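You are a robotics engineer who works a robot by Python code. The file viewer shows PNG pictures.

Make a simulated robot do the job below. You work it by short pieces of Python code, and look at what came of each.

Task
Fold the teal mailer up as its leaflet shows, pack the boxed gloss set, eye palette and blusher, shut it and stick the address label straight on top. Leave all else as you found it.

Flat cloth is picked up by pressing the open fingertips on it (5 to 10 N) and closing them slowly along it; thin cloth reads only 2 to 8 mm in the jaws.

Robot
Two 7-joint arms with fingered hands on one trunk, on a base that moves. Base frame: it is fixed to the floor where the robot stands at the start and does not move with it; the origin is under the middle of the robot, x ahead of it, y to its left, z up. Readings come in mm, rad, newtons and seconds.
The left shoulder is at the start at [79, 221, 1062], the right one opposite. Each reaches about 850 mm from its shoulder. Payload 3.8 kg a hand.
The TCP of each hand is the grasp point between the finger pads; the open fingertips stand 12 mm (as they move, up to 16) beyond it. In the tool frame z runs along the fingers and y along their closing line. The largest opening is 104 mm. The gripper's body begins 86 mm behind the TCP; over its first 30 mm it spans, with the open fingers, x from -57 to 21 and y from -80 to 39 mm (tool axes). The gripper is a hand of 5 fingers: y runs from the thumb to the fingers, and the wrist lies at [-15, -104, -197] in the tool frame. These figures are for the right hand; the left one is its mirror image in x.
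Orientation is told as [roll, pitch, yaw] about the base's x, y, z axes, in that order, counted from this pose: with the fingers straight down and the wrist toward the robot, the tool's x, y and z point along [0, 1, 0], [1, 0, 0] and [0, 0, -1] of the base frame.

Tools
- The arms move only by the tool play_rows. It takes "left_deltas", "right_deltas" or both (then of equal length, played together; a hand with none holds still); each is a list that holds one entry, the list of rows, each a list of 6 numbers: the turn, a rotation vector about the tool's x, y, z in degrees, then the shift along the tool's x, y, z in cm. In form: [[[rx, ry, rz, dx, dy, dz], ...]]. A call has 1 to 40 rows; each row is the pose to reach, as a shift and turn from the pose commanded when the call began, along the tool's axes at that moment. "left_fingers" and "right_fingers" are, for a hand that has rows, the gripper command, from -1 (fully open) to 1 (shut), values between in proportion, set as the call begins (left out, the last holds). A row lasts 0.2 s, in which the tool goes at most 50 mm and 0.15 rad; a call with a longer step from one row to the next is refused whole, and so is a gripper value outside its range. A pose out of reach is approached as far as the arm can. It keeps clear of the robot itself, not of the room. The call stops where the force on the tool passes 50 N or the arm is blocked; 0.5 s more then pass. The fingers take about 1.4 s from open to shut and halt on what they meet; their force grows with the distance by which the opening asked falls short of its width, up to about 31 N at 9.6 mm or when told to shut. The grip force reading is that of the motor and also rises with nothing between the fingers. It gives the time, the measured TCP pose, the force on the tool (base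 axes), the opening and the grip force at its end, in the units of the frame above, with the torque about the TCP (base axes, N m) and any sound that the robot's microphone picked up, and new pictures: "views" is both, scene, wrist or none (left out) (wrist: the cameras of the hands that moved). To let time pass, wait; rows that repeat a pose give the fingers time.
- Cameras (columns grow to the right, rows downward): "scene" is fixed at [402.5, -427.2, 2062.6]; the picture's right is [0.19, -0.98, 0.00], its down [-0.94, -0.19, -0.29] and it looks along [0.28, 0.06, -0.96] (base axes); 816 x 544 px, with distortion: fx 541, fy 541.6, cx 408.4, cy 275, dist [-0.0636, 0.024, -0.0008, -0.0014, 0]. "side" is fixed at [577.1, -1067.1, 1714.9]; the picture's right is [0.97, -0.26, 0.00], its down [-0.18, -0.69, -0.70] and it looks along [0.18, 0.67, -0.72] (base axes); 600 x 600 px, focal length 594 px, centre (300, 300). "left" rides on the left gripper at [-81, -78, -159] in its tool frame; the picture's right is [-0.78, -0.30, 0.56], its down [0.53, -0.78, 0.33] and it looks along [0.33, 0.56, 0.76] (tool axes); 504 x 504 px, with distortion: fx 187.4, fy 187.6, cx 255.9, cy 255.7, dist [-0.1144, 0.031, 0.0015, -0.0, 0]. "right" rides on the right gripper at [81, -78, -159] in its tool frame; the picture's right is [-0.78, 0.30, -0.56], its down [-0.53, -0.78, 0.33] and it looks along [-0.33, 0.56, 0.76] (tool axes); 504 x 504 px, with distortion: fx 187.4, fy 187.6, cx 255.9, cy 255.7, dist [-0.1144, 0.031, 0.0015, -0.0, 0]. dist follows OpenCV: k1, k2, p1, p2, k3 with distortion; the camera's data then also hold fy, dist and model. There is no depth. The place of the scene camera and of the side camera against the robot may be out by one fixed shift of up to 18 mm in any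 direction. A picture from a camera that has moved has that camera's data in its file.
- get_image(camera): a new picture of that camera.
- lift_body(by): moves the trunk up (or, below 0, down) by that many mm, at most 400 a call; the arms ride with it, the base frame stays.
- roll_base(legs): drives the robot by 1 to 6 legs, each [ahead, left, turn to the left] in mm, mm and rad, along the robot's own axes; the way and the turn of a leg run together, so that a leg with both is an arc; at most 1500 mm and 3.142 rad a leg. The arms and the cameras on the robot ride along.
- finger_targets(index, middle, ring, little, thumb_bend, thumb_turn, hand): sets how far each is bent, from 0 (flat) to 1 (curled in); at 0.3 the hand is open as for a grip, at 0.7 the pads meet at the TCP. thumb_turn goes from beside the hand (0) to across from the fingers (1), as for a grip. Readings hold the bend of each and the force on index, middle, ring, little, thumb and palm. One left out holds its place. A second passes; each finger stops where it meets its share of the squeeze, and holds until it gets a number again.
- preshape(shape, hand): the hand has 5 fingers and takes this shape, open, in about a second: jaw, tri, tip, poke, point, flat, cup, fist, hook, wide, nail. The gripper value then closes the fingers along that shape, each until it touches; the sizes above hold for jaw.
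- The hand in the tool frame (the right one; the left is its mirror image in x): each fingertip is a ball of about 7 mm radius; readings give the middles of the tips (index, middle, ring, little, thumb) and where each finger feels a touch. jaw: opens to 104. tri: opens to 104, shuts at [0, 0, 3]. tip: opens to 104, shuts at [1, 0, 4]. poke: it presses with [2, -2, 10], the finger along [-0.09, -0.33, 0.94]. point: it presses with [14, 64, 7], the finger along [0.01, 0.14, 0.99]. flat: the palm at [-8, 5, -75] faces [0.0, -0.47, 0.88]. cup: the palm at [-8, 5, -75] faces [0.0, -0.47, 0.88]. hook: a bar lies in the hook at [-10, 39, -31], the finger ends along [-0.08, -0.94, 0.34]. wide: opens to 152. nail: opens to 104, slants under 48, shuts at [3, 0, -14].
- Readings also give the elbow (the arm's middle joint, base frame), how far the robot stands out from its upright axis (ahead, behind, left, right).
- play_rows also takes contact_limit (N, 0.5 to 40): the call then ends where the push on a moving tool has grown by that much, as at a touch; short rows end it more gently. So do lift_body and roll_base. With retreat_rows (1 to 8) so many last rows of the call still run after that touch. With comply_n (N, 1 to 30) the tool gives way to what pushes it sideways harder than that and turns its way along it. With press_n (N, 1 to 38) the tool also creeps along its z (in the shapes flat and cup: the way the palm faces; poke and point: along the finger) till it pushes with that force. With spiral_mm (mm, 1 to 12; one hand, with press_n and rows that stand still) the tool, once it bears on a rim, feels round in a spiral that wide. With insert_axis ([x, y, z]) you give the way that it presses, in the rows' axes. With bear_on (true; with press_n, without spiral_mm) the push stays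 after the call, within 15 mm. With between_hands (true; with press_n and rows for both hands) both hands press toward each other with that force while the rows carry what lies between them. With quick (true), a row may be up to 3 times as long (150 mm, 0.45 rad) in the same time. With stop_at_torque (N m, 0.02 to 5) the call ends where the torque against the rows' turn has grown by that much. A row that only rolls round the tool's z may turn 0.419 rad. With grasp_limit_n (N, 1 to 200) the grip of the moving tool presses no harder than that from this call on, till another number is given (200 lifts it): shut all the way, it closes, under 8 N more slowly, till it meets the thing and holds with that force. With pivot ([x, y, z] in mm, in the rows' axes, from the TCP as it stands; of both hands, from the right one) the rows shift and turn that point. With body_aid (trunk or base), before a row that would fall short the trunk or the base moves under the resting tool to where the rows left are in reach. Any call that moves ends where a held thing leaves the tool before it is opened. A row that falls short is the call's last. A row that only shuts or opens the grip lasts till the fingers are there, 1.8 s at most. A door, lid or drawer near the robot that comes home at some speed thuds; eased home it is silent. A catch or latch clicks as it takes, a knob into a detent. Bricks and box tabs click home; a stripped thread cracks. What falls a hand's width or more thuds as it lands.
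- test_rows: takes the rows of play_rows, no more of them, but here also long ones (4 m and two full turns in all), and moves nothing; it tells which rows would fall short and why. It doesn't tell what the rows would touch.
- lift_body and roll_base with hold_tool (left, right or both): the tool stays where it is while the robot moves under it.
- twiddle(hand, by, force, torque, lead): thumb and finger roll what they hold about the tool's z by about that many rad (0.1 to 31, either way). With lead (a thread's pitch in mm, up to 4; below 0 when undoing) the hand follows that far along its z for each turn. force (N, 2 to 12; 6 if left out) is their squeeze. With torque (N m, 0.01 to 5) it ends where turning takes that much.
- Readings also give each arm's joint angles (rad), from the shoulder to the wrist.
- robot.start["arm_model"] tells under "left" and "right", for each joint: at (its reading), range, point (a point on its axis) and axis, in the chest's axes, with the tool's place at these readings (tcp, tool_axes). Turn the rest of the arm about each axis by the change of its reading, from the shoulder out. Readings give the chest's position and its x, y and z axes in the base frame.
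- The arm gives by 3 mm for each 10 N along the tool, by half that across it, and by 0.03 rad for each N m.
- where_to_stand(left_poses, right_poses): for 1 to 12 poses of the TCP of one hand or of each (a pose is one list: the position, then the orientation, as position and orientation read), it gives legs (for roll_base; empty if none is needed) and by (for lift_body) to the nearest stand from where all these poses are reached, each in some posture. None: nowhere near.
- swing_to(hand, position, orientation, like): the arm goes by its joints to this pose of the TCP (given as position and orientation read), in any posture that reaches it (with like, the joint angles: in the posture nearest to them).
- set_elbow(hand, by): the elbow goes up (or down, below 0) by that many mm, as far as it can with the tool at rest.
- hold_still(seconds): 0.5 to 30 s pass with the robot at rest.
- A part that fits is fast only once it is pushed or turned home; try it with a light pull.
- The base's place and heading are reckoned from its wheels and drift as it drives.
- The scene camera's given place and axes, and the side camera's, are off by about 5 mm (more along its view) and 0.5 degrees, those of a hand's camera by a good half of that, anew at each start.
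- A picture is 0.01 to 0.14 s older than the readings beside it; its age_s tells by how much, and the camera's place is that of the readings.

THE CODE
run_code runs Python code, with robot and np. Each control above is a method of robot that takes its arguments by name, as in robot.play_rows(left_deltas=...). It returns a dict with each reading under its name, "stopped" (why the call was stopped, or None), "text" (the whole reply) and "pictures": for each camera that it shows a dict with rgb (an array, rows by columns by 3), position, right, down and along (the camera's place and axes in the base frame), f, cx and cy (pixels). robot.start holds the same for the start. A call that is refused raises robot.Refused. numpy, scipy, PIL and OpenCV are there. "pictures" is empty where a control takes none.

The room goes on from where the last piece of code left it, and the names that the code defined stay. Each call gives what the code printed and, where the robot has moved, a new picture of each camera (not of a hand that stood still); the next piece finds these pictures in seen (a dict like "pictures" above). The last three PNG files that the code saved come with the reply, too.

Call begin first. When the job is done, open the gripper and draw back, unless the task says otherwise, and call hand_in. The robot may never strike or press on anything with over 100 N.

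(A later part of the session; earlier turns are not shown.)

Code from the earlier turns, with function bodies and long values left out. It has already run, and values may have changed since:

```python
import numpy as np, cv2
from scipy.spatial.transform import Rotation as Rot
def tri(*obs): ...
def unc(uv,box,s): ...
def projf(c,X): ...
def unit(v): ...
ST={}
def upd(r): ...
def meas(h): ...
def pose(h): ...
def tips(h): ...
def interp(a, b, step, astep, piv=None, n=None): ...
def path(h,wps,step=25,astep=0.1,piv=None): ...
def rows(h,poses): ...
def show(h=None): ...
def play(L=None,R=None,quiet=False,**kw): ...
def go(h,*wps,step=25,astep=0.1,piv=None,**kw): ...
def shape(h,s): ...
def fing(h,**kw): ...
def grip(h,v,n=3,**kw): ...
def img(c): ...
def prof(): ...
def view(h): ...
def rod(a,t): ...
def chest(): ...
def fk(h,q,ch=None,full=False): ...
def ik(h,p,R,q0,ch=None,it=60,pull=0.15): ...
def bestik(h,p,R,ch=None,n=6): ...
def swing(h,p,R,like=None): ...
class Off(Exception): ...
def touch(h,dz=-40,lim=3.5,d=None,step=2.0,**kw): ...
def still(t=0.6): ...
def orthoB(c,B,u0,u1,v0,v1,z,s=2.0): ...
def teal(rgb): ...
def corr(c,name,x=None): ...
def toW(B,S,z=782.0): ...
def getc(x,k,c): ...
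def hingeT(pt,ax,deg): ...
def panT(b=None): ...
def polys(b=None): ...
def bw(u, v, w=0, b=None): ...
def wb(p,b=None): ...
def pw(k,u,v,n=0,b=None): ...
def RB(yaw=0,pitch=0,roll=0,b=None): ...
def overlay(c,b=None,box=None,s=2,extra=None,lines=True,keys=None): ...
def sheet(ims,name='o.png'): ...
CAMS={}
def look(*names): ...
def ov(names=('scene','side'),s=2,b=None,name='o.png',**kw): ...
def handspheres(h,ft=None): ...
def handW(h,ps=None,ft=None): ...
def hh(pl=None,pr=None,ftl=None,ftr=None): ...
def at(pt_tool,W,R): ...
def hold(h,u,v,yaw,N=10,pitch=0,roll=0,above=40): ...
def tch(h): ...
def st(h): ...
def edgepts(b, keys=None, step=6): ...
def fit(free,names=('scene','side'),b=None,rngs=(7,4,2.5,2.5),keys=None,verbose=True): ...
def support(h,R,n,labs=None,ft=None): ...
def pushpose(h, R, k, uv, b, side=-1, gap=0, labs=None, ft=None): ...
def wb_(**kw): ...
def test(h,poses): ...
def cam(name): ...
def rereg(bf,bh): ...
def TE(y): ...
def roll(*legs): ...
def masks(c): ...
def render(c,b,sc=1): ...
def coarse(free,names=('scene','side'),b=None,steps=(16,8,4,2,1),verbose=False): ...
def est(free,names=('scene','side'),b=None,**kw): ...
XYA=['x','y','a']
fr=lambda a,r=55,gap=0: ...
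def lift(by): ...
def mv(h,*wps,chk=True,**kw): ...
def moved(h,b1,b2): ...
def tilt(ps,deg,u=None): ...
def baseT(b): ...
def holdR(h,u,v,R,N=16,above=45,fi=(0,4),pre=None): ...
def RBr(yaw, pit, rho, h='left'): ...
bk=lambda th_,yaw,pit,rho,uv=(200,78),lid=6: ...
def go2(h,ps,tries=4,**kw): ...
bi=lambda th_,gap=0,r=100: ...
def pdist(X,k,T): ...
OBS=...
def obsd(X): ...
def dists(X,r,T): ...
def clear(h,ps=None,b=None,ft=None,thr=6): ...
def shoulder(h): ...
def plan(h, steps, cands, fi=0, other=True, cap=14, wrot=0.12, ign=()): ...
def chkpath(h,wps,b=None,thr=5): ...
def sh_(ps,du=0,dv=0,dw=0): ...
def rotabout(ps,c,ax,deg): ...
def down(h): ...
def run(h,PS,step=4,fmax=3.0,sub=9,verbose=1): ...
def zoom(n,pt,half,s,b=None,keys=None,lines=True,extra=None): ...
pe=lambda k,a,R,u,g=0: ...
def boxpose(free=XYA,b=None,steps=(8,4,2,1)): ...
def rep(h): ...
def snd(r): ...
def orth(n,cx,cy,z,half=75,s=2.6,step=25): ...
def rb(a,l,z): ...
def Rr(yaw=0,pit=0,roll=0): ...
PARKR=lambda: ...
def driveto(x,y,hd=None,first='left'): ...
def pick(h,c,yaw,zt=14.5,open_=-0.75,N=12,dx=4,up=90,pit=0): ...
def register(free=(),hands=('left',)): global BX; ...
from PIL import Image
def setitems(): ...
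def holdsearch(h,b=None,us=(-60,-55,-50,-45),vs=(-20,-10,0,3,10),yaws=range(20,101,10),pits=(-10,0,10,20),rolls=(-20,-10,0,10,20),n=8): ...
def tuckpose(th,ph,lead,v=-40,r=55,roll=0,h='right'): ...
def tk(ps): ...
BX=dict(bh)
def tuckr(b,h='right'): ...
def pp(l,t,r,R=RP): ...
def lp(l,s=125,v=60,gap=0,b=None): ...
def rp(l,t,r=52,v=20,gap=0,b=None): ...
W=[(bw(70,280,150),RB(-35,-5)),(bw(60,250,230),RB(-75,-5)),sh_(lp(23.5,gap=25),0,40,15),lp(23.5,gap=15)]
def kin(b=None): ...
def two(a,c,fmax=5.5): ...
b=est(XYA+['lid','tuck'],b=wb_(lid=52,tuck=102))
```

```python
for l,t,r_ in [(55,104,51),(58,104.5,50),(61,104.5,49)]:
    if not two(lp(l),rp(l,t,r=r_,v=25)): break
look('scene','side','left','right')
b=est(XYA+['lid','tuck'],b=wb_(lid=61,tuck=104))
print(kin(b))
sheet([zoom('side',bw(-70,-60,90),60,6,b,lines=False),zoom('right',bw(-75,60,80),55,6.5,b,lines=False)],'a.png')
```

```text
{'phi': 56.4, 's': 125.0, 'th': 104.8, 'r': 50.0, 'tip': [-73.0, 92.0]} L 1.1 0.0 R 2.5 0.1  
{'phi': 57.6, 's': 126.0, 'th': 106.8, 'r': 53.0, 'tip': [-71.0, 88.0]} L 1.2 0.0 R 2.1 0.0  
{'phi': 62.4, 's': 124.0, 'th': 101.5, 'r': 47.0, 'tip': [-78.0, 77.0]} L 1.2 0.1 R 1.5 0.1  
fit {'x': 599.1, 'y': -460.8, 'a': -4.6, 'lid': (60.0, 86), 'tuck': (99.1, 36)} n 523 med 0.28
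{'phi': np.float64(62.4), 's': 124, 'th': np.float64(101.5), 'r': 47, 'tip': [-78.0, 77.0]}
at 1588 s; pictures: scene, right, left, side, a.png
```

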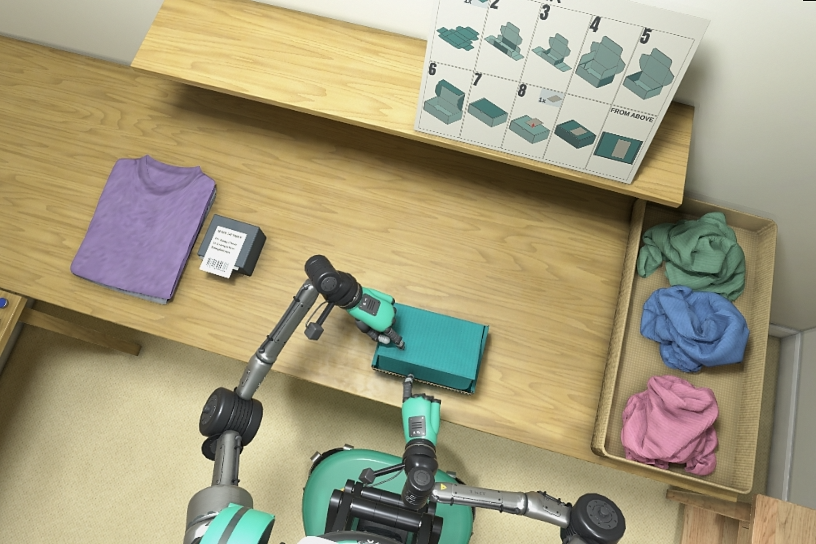

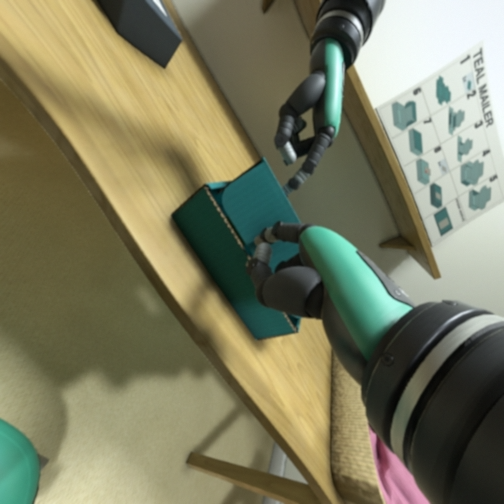

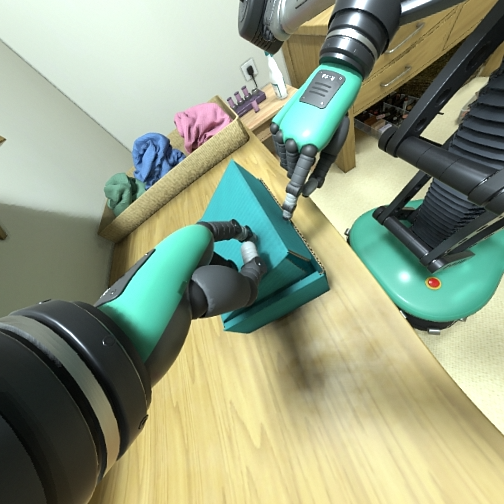

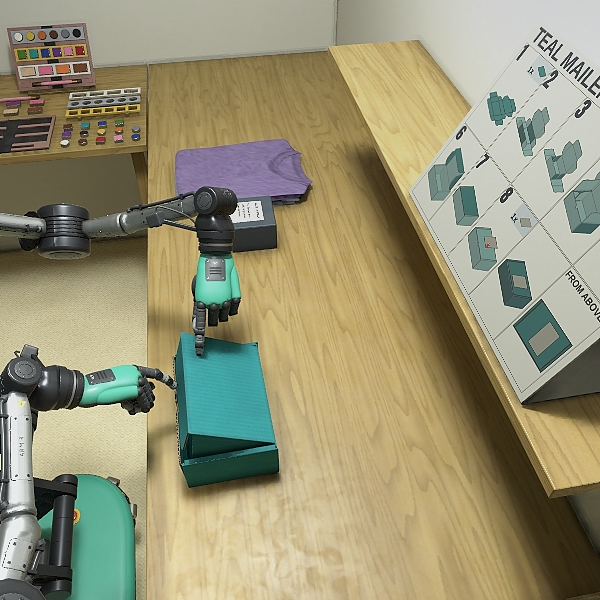

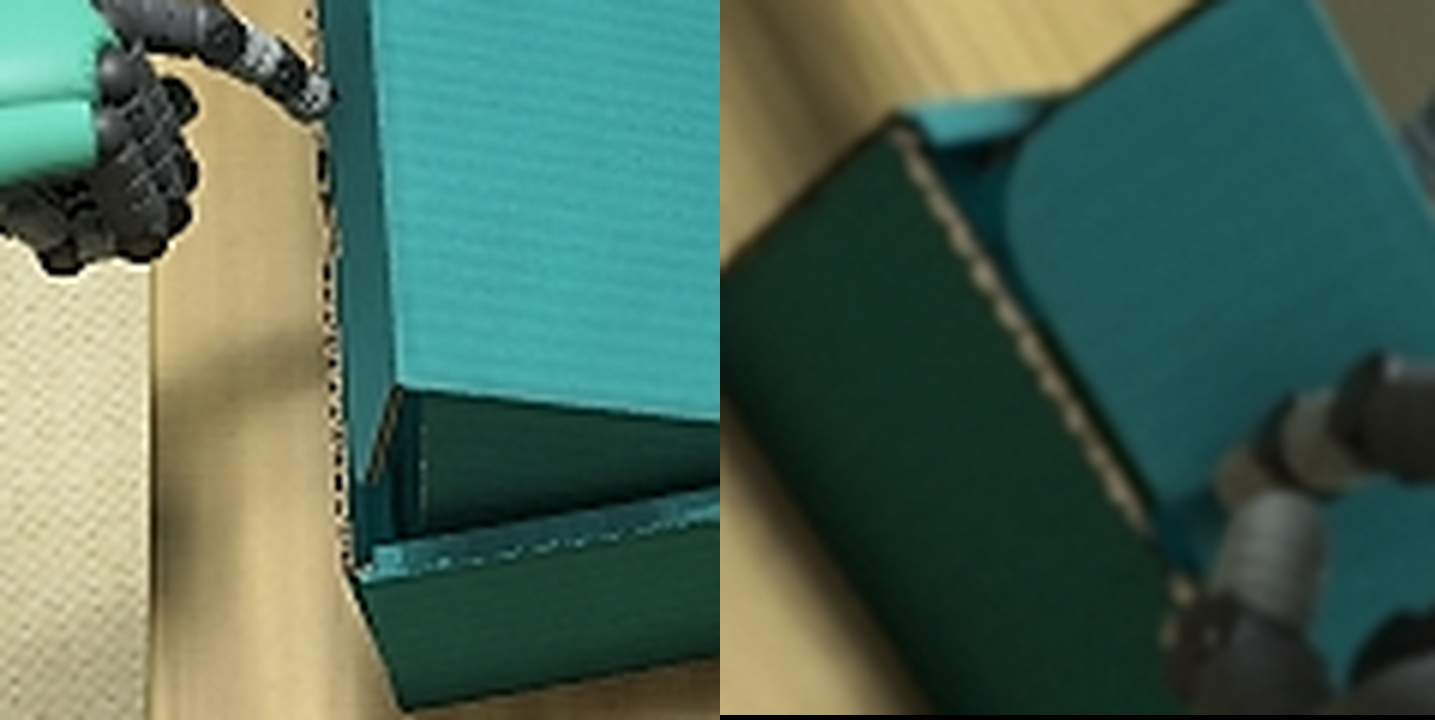

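```python
BX.update(x=599.0,y=-460.8,a=-4.7)
for l,t,r_ in [(62.5,104,47),(65,104,45),(68,103,43)]:
    if not two(lp(l),rp(l,t,r=r_,v=25),fmax=4.5): break
look('scene','side','left','right')
b=est(XYA+['lid'],b=wb_(lid=68,tuck=102))
print(kin(b))
sheet([zoom('side',bw(-70,-60,90),60,6,b,lines=False),zoom('right',bw(-75,60,80),55,6.5,b,lines=False)],'a.png')
```

```text
{'phi': 63.9, 's': 126.0, 'th': 102.3, 'r': 49.0, 'tip': [-77.0, 73.0]} L 0.9 0.0 R 2.3 0.0  
{'phi': 64.1, 's': 126.0, 'th': 106.0, 'r': 52.0, 'tip': [-73.0, 72.0]} L 1.8 0.0 R 1.7 0.0  
{'phi': 69.8, 's': 124.0, 'th': 103.2, 'r': 40.0, 'tip': [-75.0, 57.0]} L 1.5 0.1 R 1.0 0.1  
fit {'x': 602.8, 'y': -460.7, 'a': -4.7, 'lid': (67.8, 87)} n 440 med 0.2
{'phi': np.float64(69.8), 's': 124, 'th': np.float64(103.2), 'r': 40, 'tip': [-75.0, 57.0]}
at 1591 s; pictures: scene, right, left, side, a.png
```

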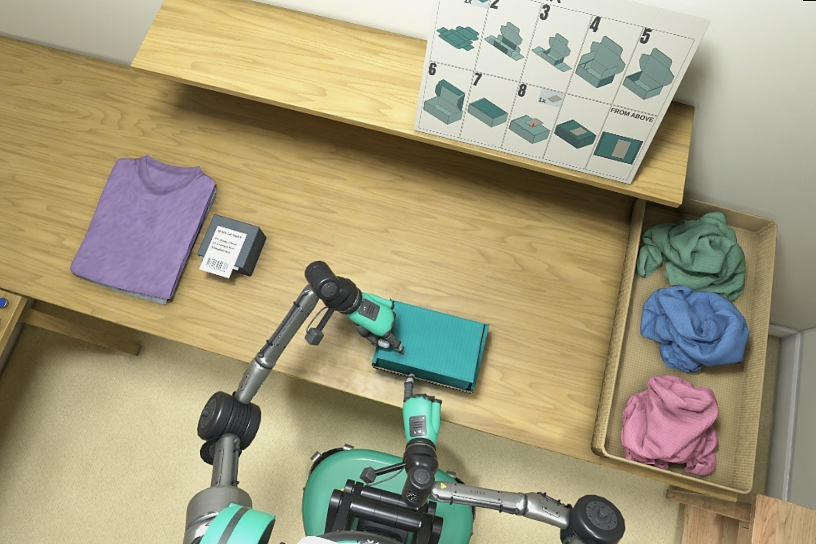

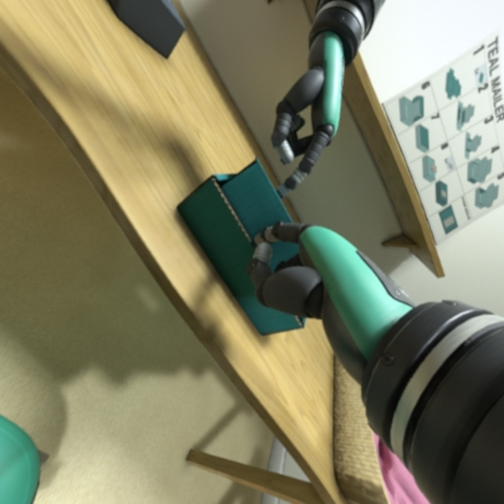

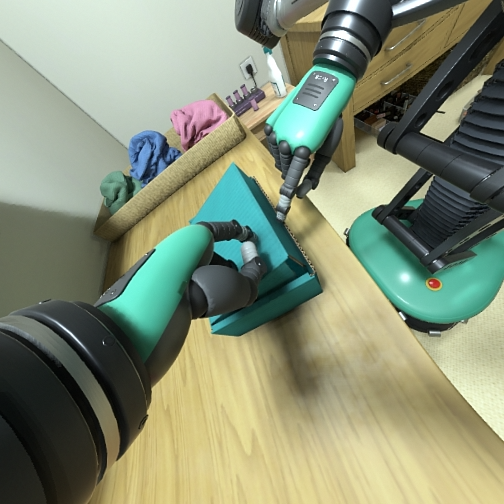

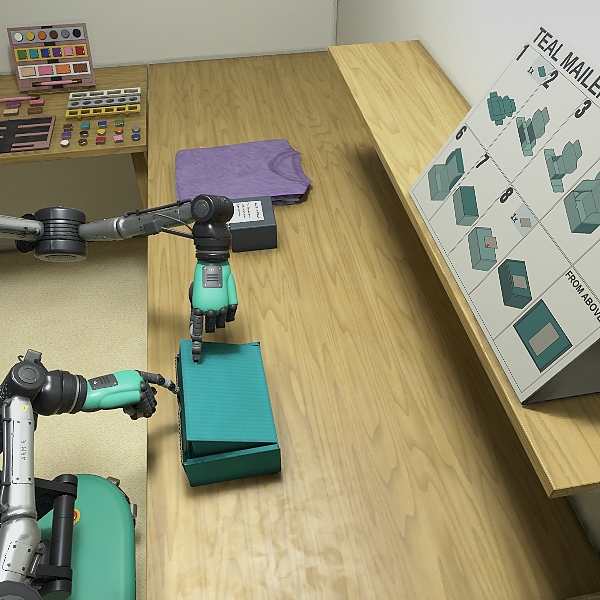

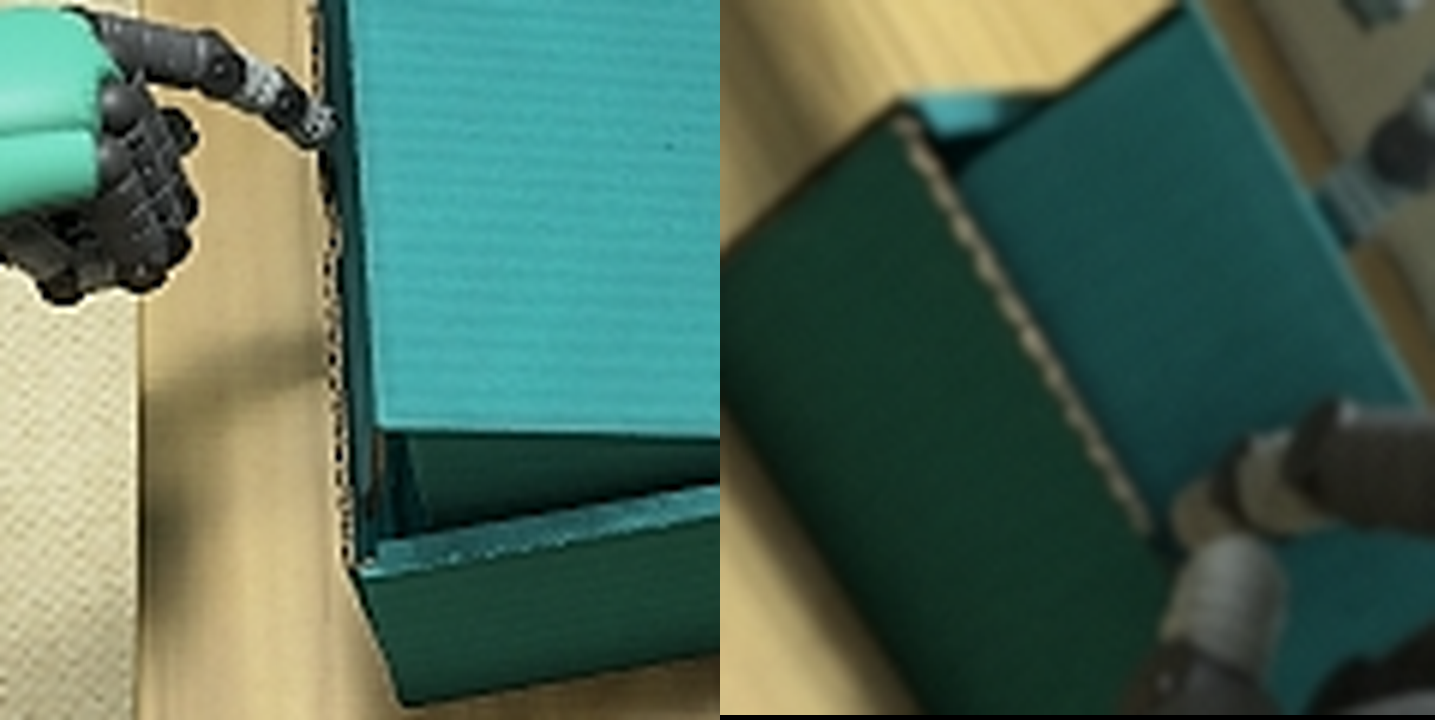

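```python
BX.update(x=602.8,y=-460.7,a=-4.7,lid=68,tuck=98); setitems()
go2('right',sh_(pose('right'),-14,0,8),step=4); st('left'); st('right')
print(test('right',path('right',[sh_(pose('right'),-15,-10,30)],20,0.1)).split('\n')[0])
go2('right',sh_(pose('right'),-12,0,25),step=8)
for l in (72,76,80,84,87):
    r=go2('left',lp(l,s=128),step=3,piv=np.array(ST['left_fingertips'][0]))
    print(l,kin()['phi'],np.round(wb(tips('left')[0]),1),ST['left_finger forces'],r.get('heard'))
    if max(ST['left_finger forces'])>7: break
look('scene','side','left','right')
b=est(XYA+['lid'],b=wb_(lid=87,tuck=92))
sheet([zoom('side',bw(0,0,60),90,4,b,lines=False),zoom('right',bw(-75,0,70),100,3.6,b,lines=False)],'a.png')
```

```text
L tips [[-39.7, 60.3, 126.1], [-39.5, 92.0, 153.1]] F [1.2 0.6 1.6] ff [1.6, 0.0, 0.0, 0.0, 0.0, 0.0] touch {0: array([-44.5,  55.5, 119.7])}
R tips [[-98.0, 23.4, 96.5], [-136.7, 17.9, 113.0]] F [-0.   0.5 -0.3] ff [0.1, 0.1, 0.1, 0.0, 0.0, 0.0] touch {0: array([-90. ,  21.8,  94.8])}
every row is in reach
72 73.0 [-44.1  59.5 120.4] [2.1, 0.0, 0.1, 0.0, 0.0, 0.1] None
76 77.4 [-47.6  59.4 111.2] [1.7, 0.1, 0.0, 0.0, 0.0, 0.1] None
80 80.9 [-48.1  59.7 103.2] [1.4, 0.1, 0.0, 0.0, 0.0, 0.0] None
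84 84.4 [-50.   60.4  95.5] [1.7, 0.1, 0.0, 0.1, 0.1, 0.0] None
87 88.3 [-52.7  59.8  87. ] [1.1, 0.0, 0.0, 0.0, 0.0, 0.0] None
fit {'x': 603.0, 'y': -461.1, 'a': -4.8, 'lid': (87.0, 68)} n 471 med 0.3
at 1599 s; pictures: scene, right, left, side, a.png
```

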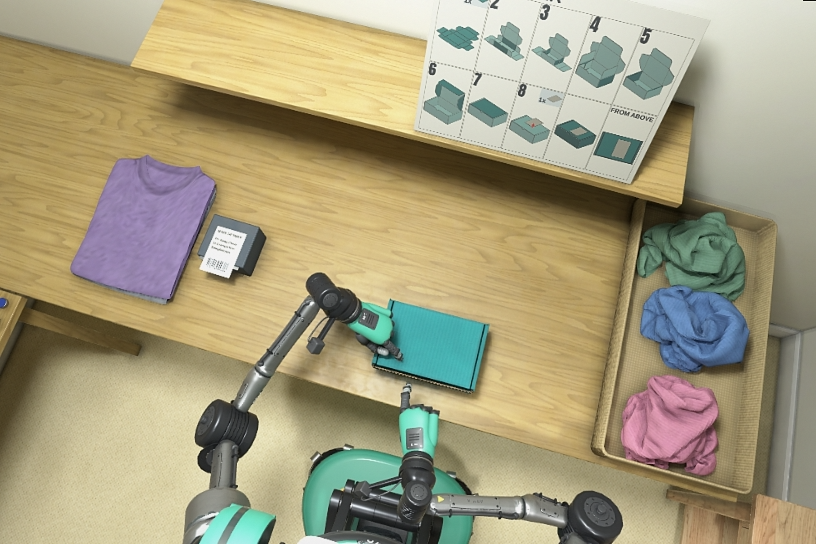

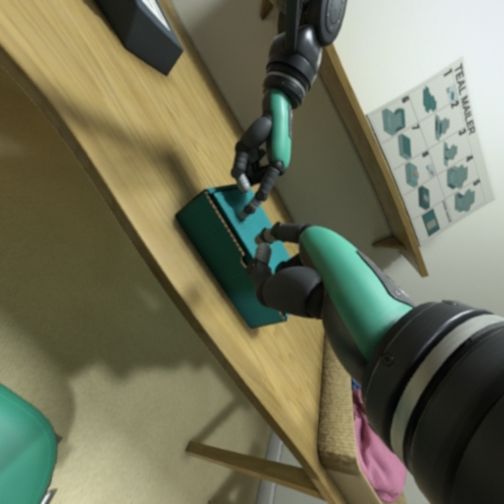

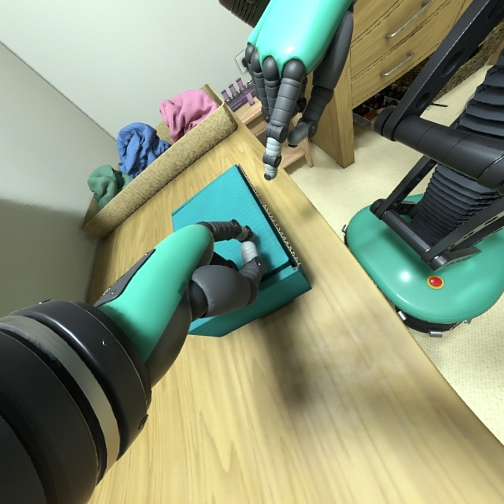

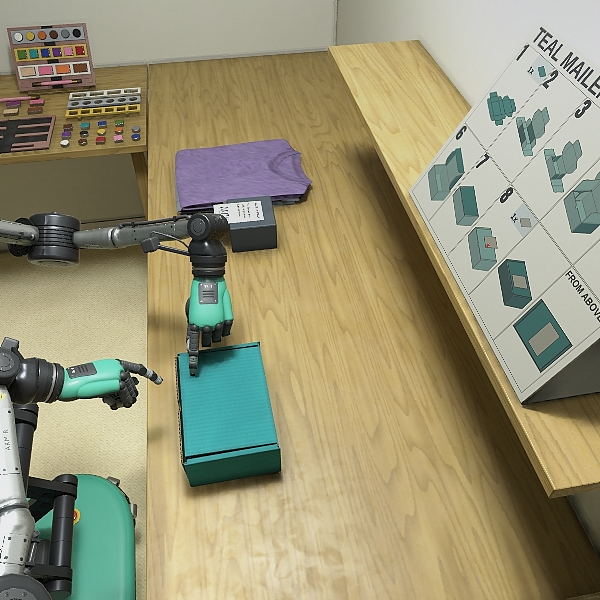

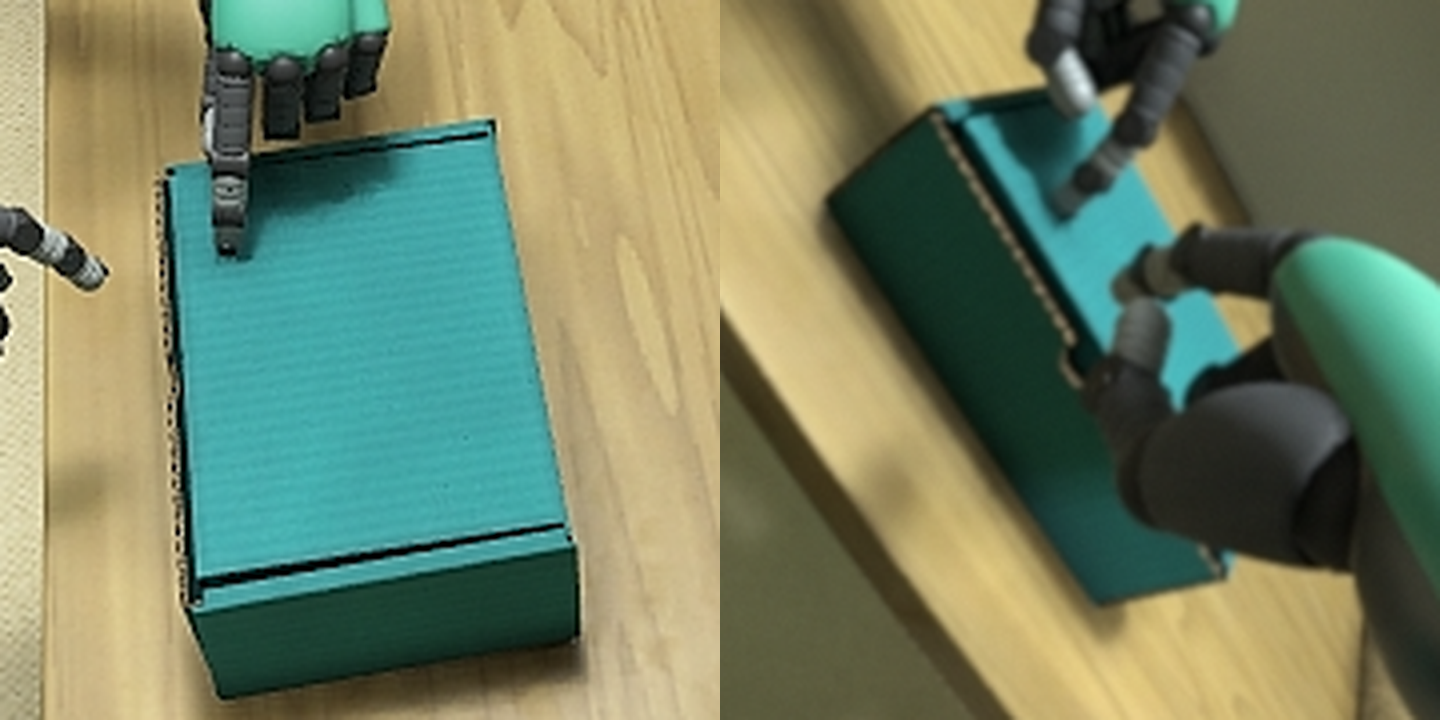

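```python
for i in range(9):
    r=go2('left',sh_(pose('left'),0,0,-1.6),step=2)
    print(np.round(wb(tips('left')[0]),1),ST['left_finger forces'][0],r.get('heard'))
    if max(ST['left_finger forces'])>6: break
still(); st('left')
for i in range(6):
    r=go2('left',sh_(pose('left'),0,0,3),step=2)
    print(np.round(wb(tips('left')[0]),1),ST['left_finger forces'][0],r.get('heard'))
look('scene','side','left','right')
sheet([zoom('side',bw(0,0,60),90,4,b,lines=False),zoom('right',bw(-75,0,70),100,3.6,b,lines=False)],'a.png')
```

```text
[-51.   59.8  86.8] 1.3 None
[-51.2  59.7  83.1] 1.1 None
[-50.8  58.4  82.9] 1.1 None
[-50.2  60.   83.7] 1.0 None
[-50.8  61.1  79.8] 1.1 None
[-50.6  60.   78.4] 2.4 None
[-50.3  59.7  77.8] 4.4 None
[-51.   60.1  77.1] 6.3 None
L tips [[-51.0, 60.0, 77.2], [-50.3, 93.0, 104.6]] F [-0.   1.5  6.2] ff [6.5, 0.0, 0.1, 0.1, 0.1, 0.1] touch {0: array([-50.1,  55.5,  71.9])}
[-50.7  60.7  79.8] 3.1 None
[-50.4  63.2  79.4] 0.0 None
[-51.   59.3  84.2] 0.1 None
[-49.5  58.4  87.5] 0.1 None
[-50.   58.4  90.3] 0.0 None
[-50.7  60.1  92.4] 0.0 None
at 1609 s; pictures: scene, left, side, a.png
```

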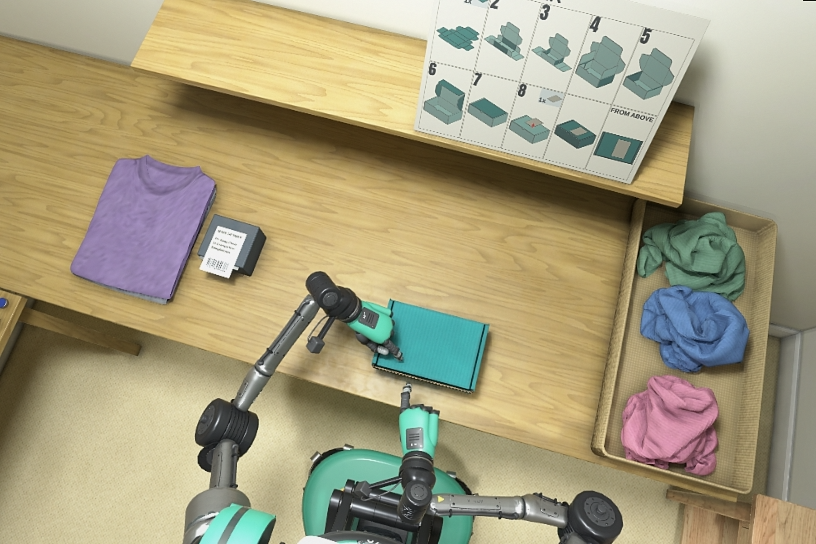

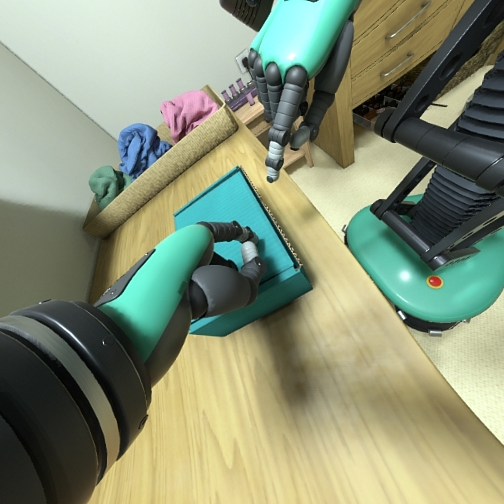

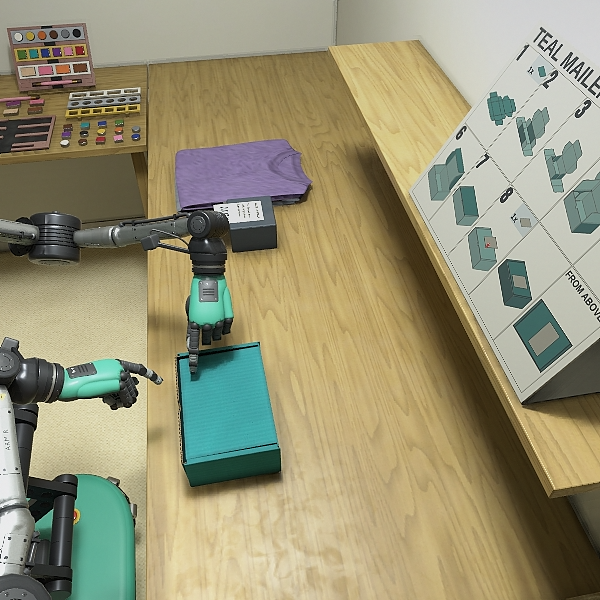

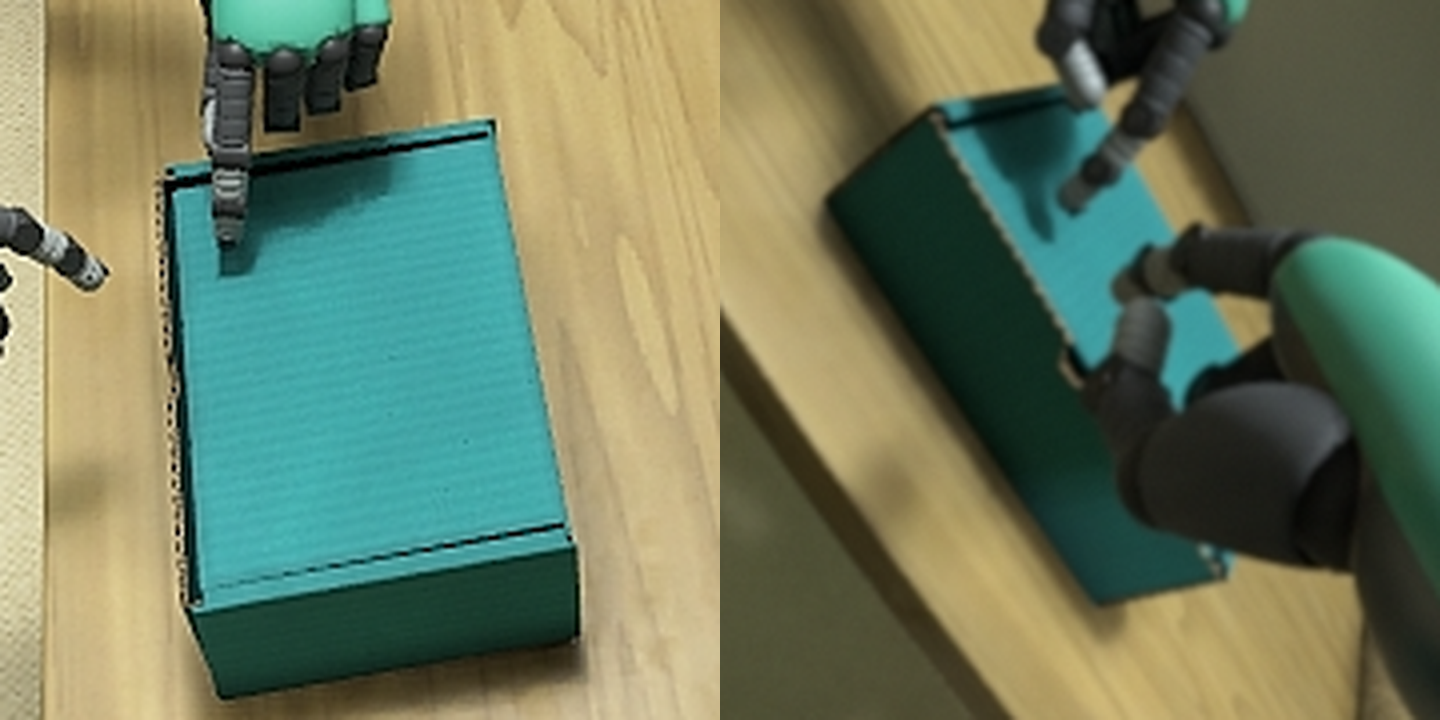

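```python
BX.update(x=603.0,y=-461.0,a=-4.75,lid=90.5,tuck=86)
for k in('gloss','pal','blush'): OBS.pop(k,None)
mv('left',sh_(pose('left'),0,10,70))
mv('right',sh_(pose('right'),20,-20,50),(bw(-60,-230,170),RB(50,-15)))
W=[(np.array([620,-200,960.]),RB(-45,-10)),(np.array([640,-60,950.]),RB(10,-20)),(np.array([660,110,930.]),RB(0,-30))]
print(chkpath('left',W,thr=30))
mv('left',*W); show()
look('scene','side','left','right')
Lc=np.array([725,70,855.])
sheet([zoom('left',Lc,110,3.5,BX,lines=False),zoom('side',Lc,48,8,BX,lines=False)],'a.png')
zoom('scene',Lc,50,10,BX,lines=False).save('b.png')
```

```text
Traceback (most recent call last):
  File "code153", line 4, in <module>
    mv('right',sh_(pose('right'),20,-20,50),(bw(-60,-230,170),RB(50,-15)))
    ~~^^^^^^^^^^^^^^^^^^^^^^^^^^^^^^^^^^^^^^^^^^^^^^^^^^^^^^^^^^^^^^^^^^^^
  File "code30", line 6, in mv
    if 'fall short' in t.split('\n')[0] and 'no row' not in t.split('\n')[0].lower(): raise Off(t.split('\n')[0])
                                                                                      ^^^^^^^^^^^^^^^^^^^^^^^^^^^
Off: right hand would fall short: row 1, 2, 3, 4, 5 (row 1: joint 4 at its end (1 is at the shoulder); short by 20.0 mm and 0.0 rad; another posture of the arm reaches the last pose; with body_aid the robot looks for a place from which the rows are in reach)
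at 1610 s; pictures: scene, left, side
```

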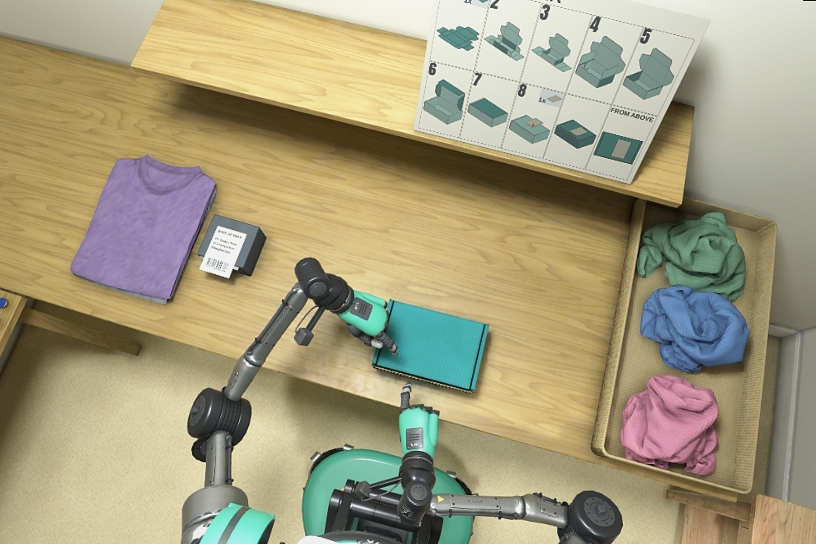

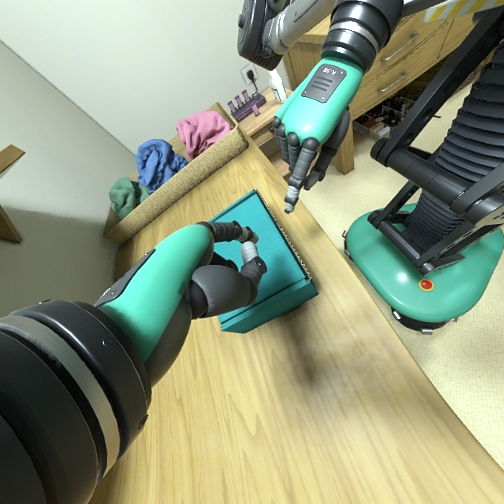

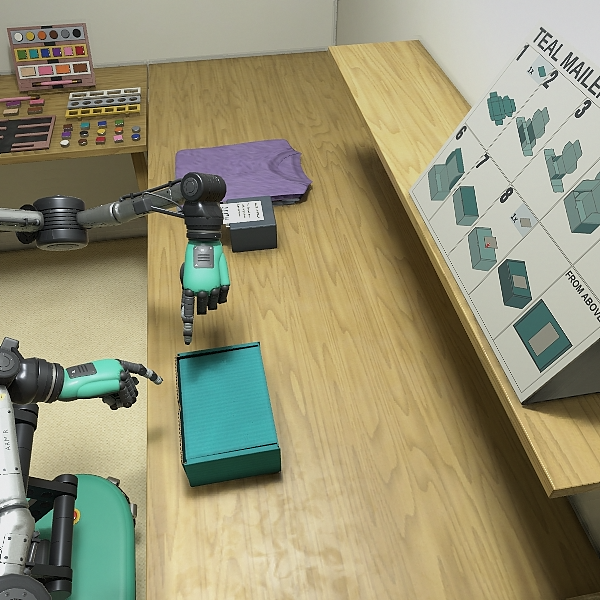

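```python
W=[(np.array([620,-200,960.]),RB(-45,-10)),(np.array([640,-60,950.]),RB(10,-20)),(np.array([660,110,930.]),RB(0,-30))]
print(chkpath('left',W,thr=30))
mv('left',*W)
W=[sh_(pose('right'),70,0,25),(bw(0,-120,160),RB(40,-15)),(bw(-10,-240,160),RB(55,-15))]
print(chkpath('right',W,thr=20))
mv('right',*W); show()
look('scene','side','left','right')
Lc=np.array([725,70,855.])
sheet([zoom('left',Lc,110,3.5,BX,lines=False),zoom('side',Lc,48,8,BX,lines=False)],'a.png')
zoom('scene',Lc,50,10,BX,lines=False).save('b.png')
```

```text
{}
{}
L p [659.1 111.8 930.1] o [ -0.2 -30.   -4.7] F [ 0.6  0.6 -0.1] open 0.2 ff [0.1, 0.0, 0.1, 0.0, 0.0, 0.0] q [  2  48  29  87  77 -44 -34]
R p [ 572.3 -699.2  940.9] o [ -0.2 -15.4  50.5] F [-0.2  0.  -0.3] open 0.0 ff [0.0, 0.0, 0.0, 0.0, 0.0, 0.1] q [ 58  80 -60 108 115 -40 -44]
at 1619 s; pictures: scene, right, left, side, a.png, b.png
```

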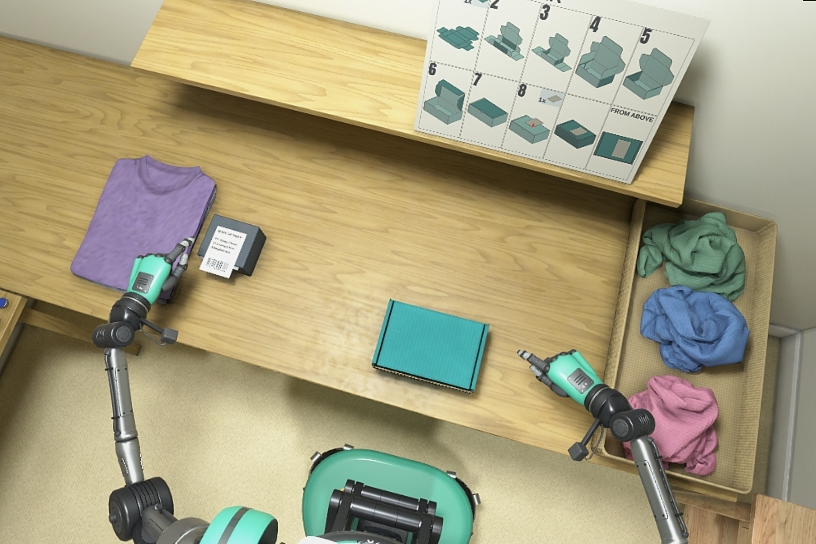

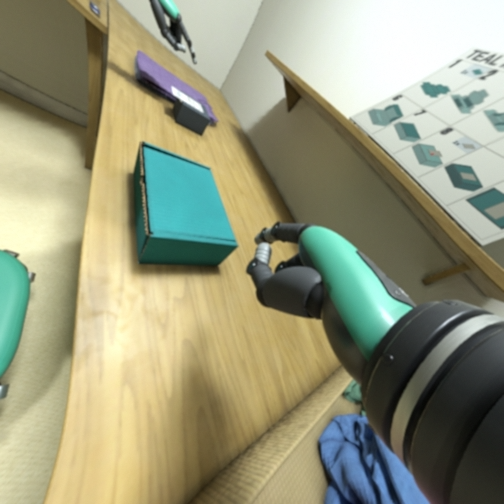

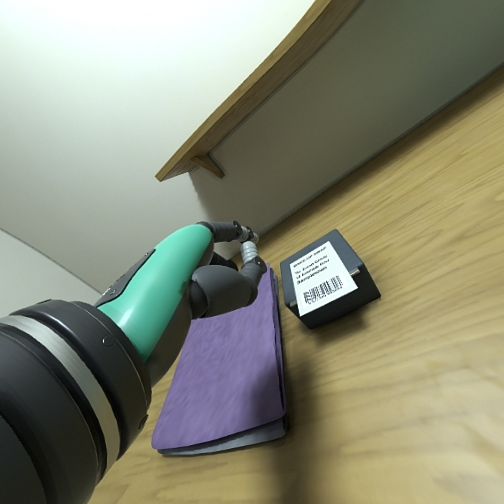

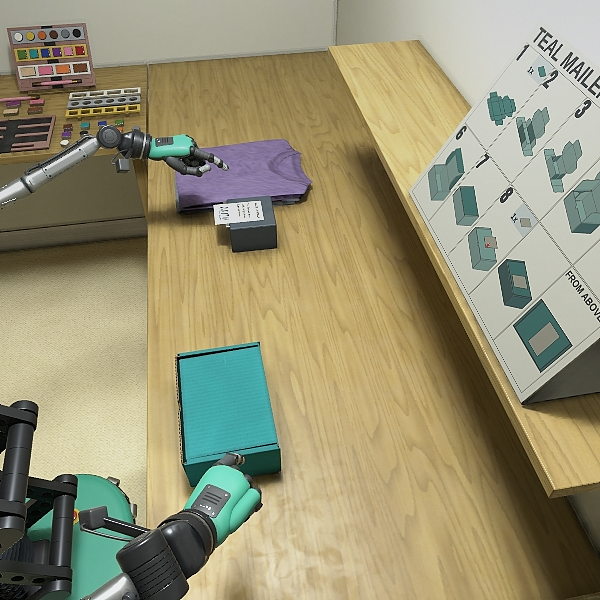

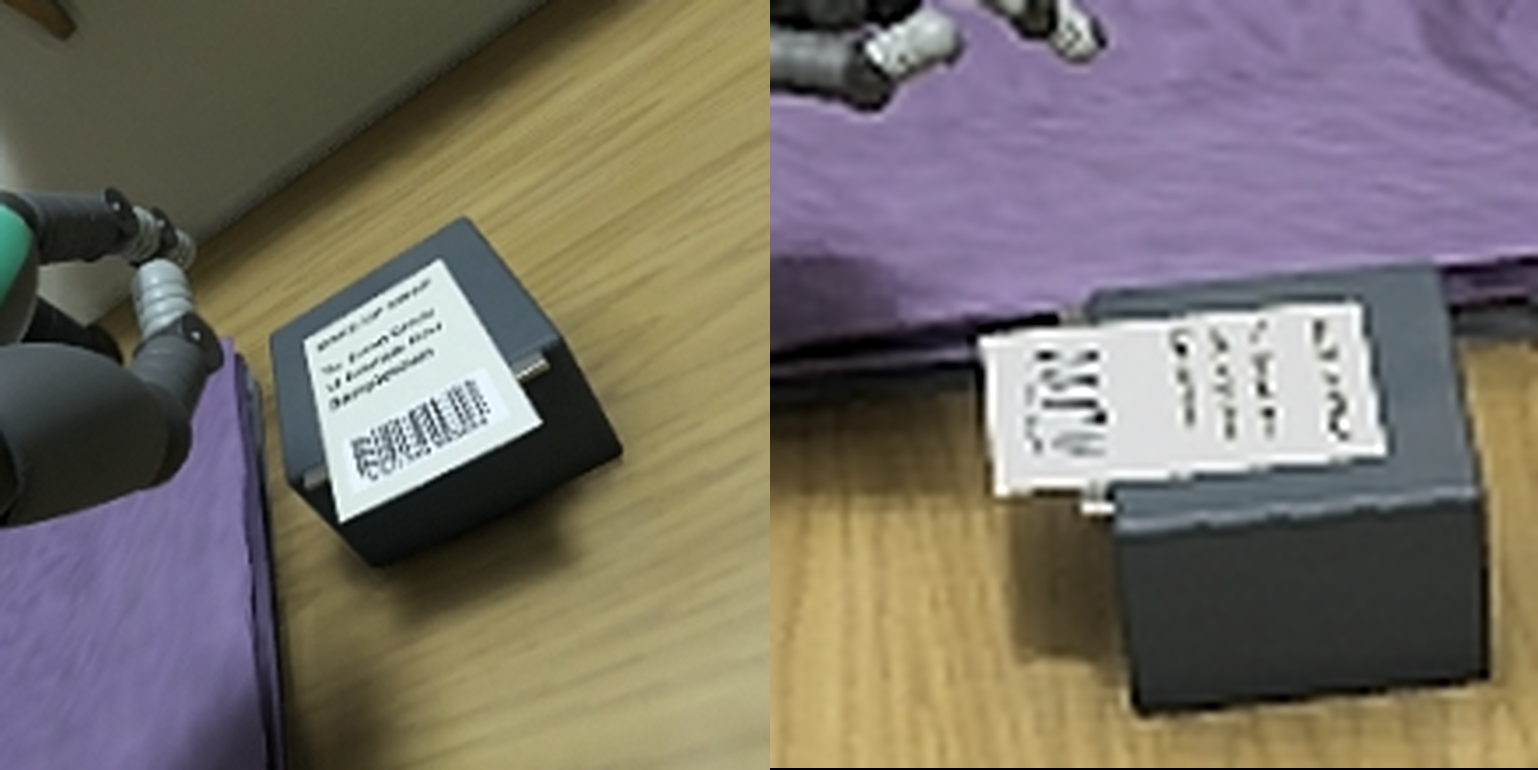

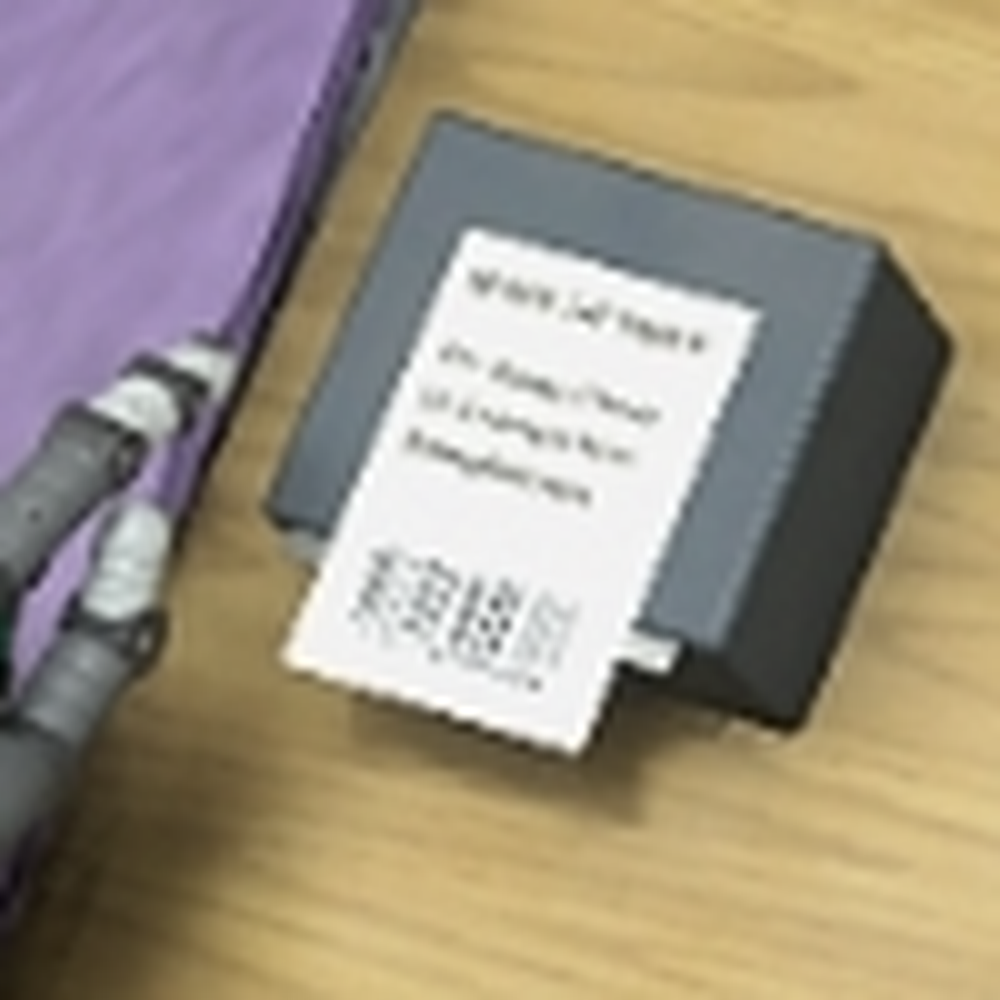

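```python
def uz(n,pt,half,s,uv):
    u=projf(CAMS[n],pt)[0].astype(int); return unc(uv,(u[0]-half,u[1]-half),s)
obs={'left':([(303,337),(441,258),(542,424),(339,523)],110,3.5),'side':([(590,301),(617,455),(228,496),(208,338)],48,8),'scene':([(468,228),(764,308),(578,757),(281,660)],50,10)}
C=[]
for i in range(4):
    X,e=tri(*[(CAMS[n],uz(n,Lc,hf,s,P[i])) for n,(P,hf,s) in obs.items()]); C.append(X)
    X2,e2=tri(*[(CAMS[n],uz(n,Lc,obs[n][1],obs[n][2],obs[n][0][i])) for n in('scene','side')])
    print(np.round(X,1),round(e,1),np.round(X2,1),round(e2,1))
C=np.array(C); print([round(np.linalg.norm(C[i]-C[(i+1)%4]),1) for i in range(4)], C.mean(0), np.degrees(np.arctan2(*(C[0]+C[1]-C[2]-C[3])[1::-1])))
# dispenser top corners
for P in [((442,112),(1430-770,262)),((882,242),(1478-770,487)),((722,650),(1118-770,523)),((268,513),(1085-770,297))]:
    print(np.round(tri((CAMS['scene'],uz('scene',Lc,50,10,P[0])),(CAMS['side'],uz('side',Lc,48,8,P[1])))[0],1))
CAML0=CAMS['left']; OBSL0=[uz('left',Lc,110,3.5,p) for p in obs['left'][0]]
zoom('right',np.array([1000,-750,1250.]),70,8,BX,lines=False).save('b.png')
Image.fromarray(CAMS['scene']['rgb']).crop((490,70,670,190)).resize((1440,960),Image.LANCZOS).save('a.png')
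```

```text
[792.6  97.2 856.6] 2.9 [794.1 102.5 851.7] 0.3
[784.1  20.6 855.6] 2.6 [785.5  24.  853.2] 0.7
[668.1  34.  854.5] 2.8 [669.4  39.1 849.6] 0.5
[677.  111.4 854.4] 2.8 [677.8 115.4 851.6] 0.8
[np.float64(77.1), np.float64(116.8), np.float64(77.9), np.float64(116.5)] [730.5  65.8 855.3] -6.785986174148174
[821.2 117.4 851.7]
[807.   -0.6 855.1]
[700.3  10.1 855.2]
[713.7 130.5 849.5]
at 1619 s; pictures: b.png, a.png
```

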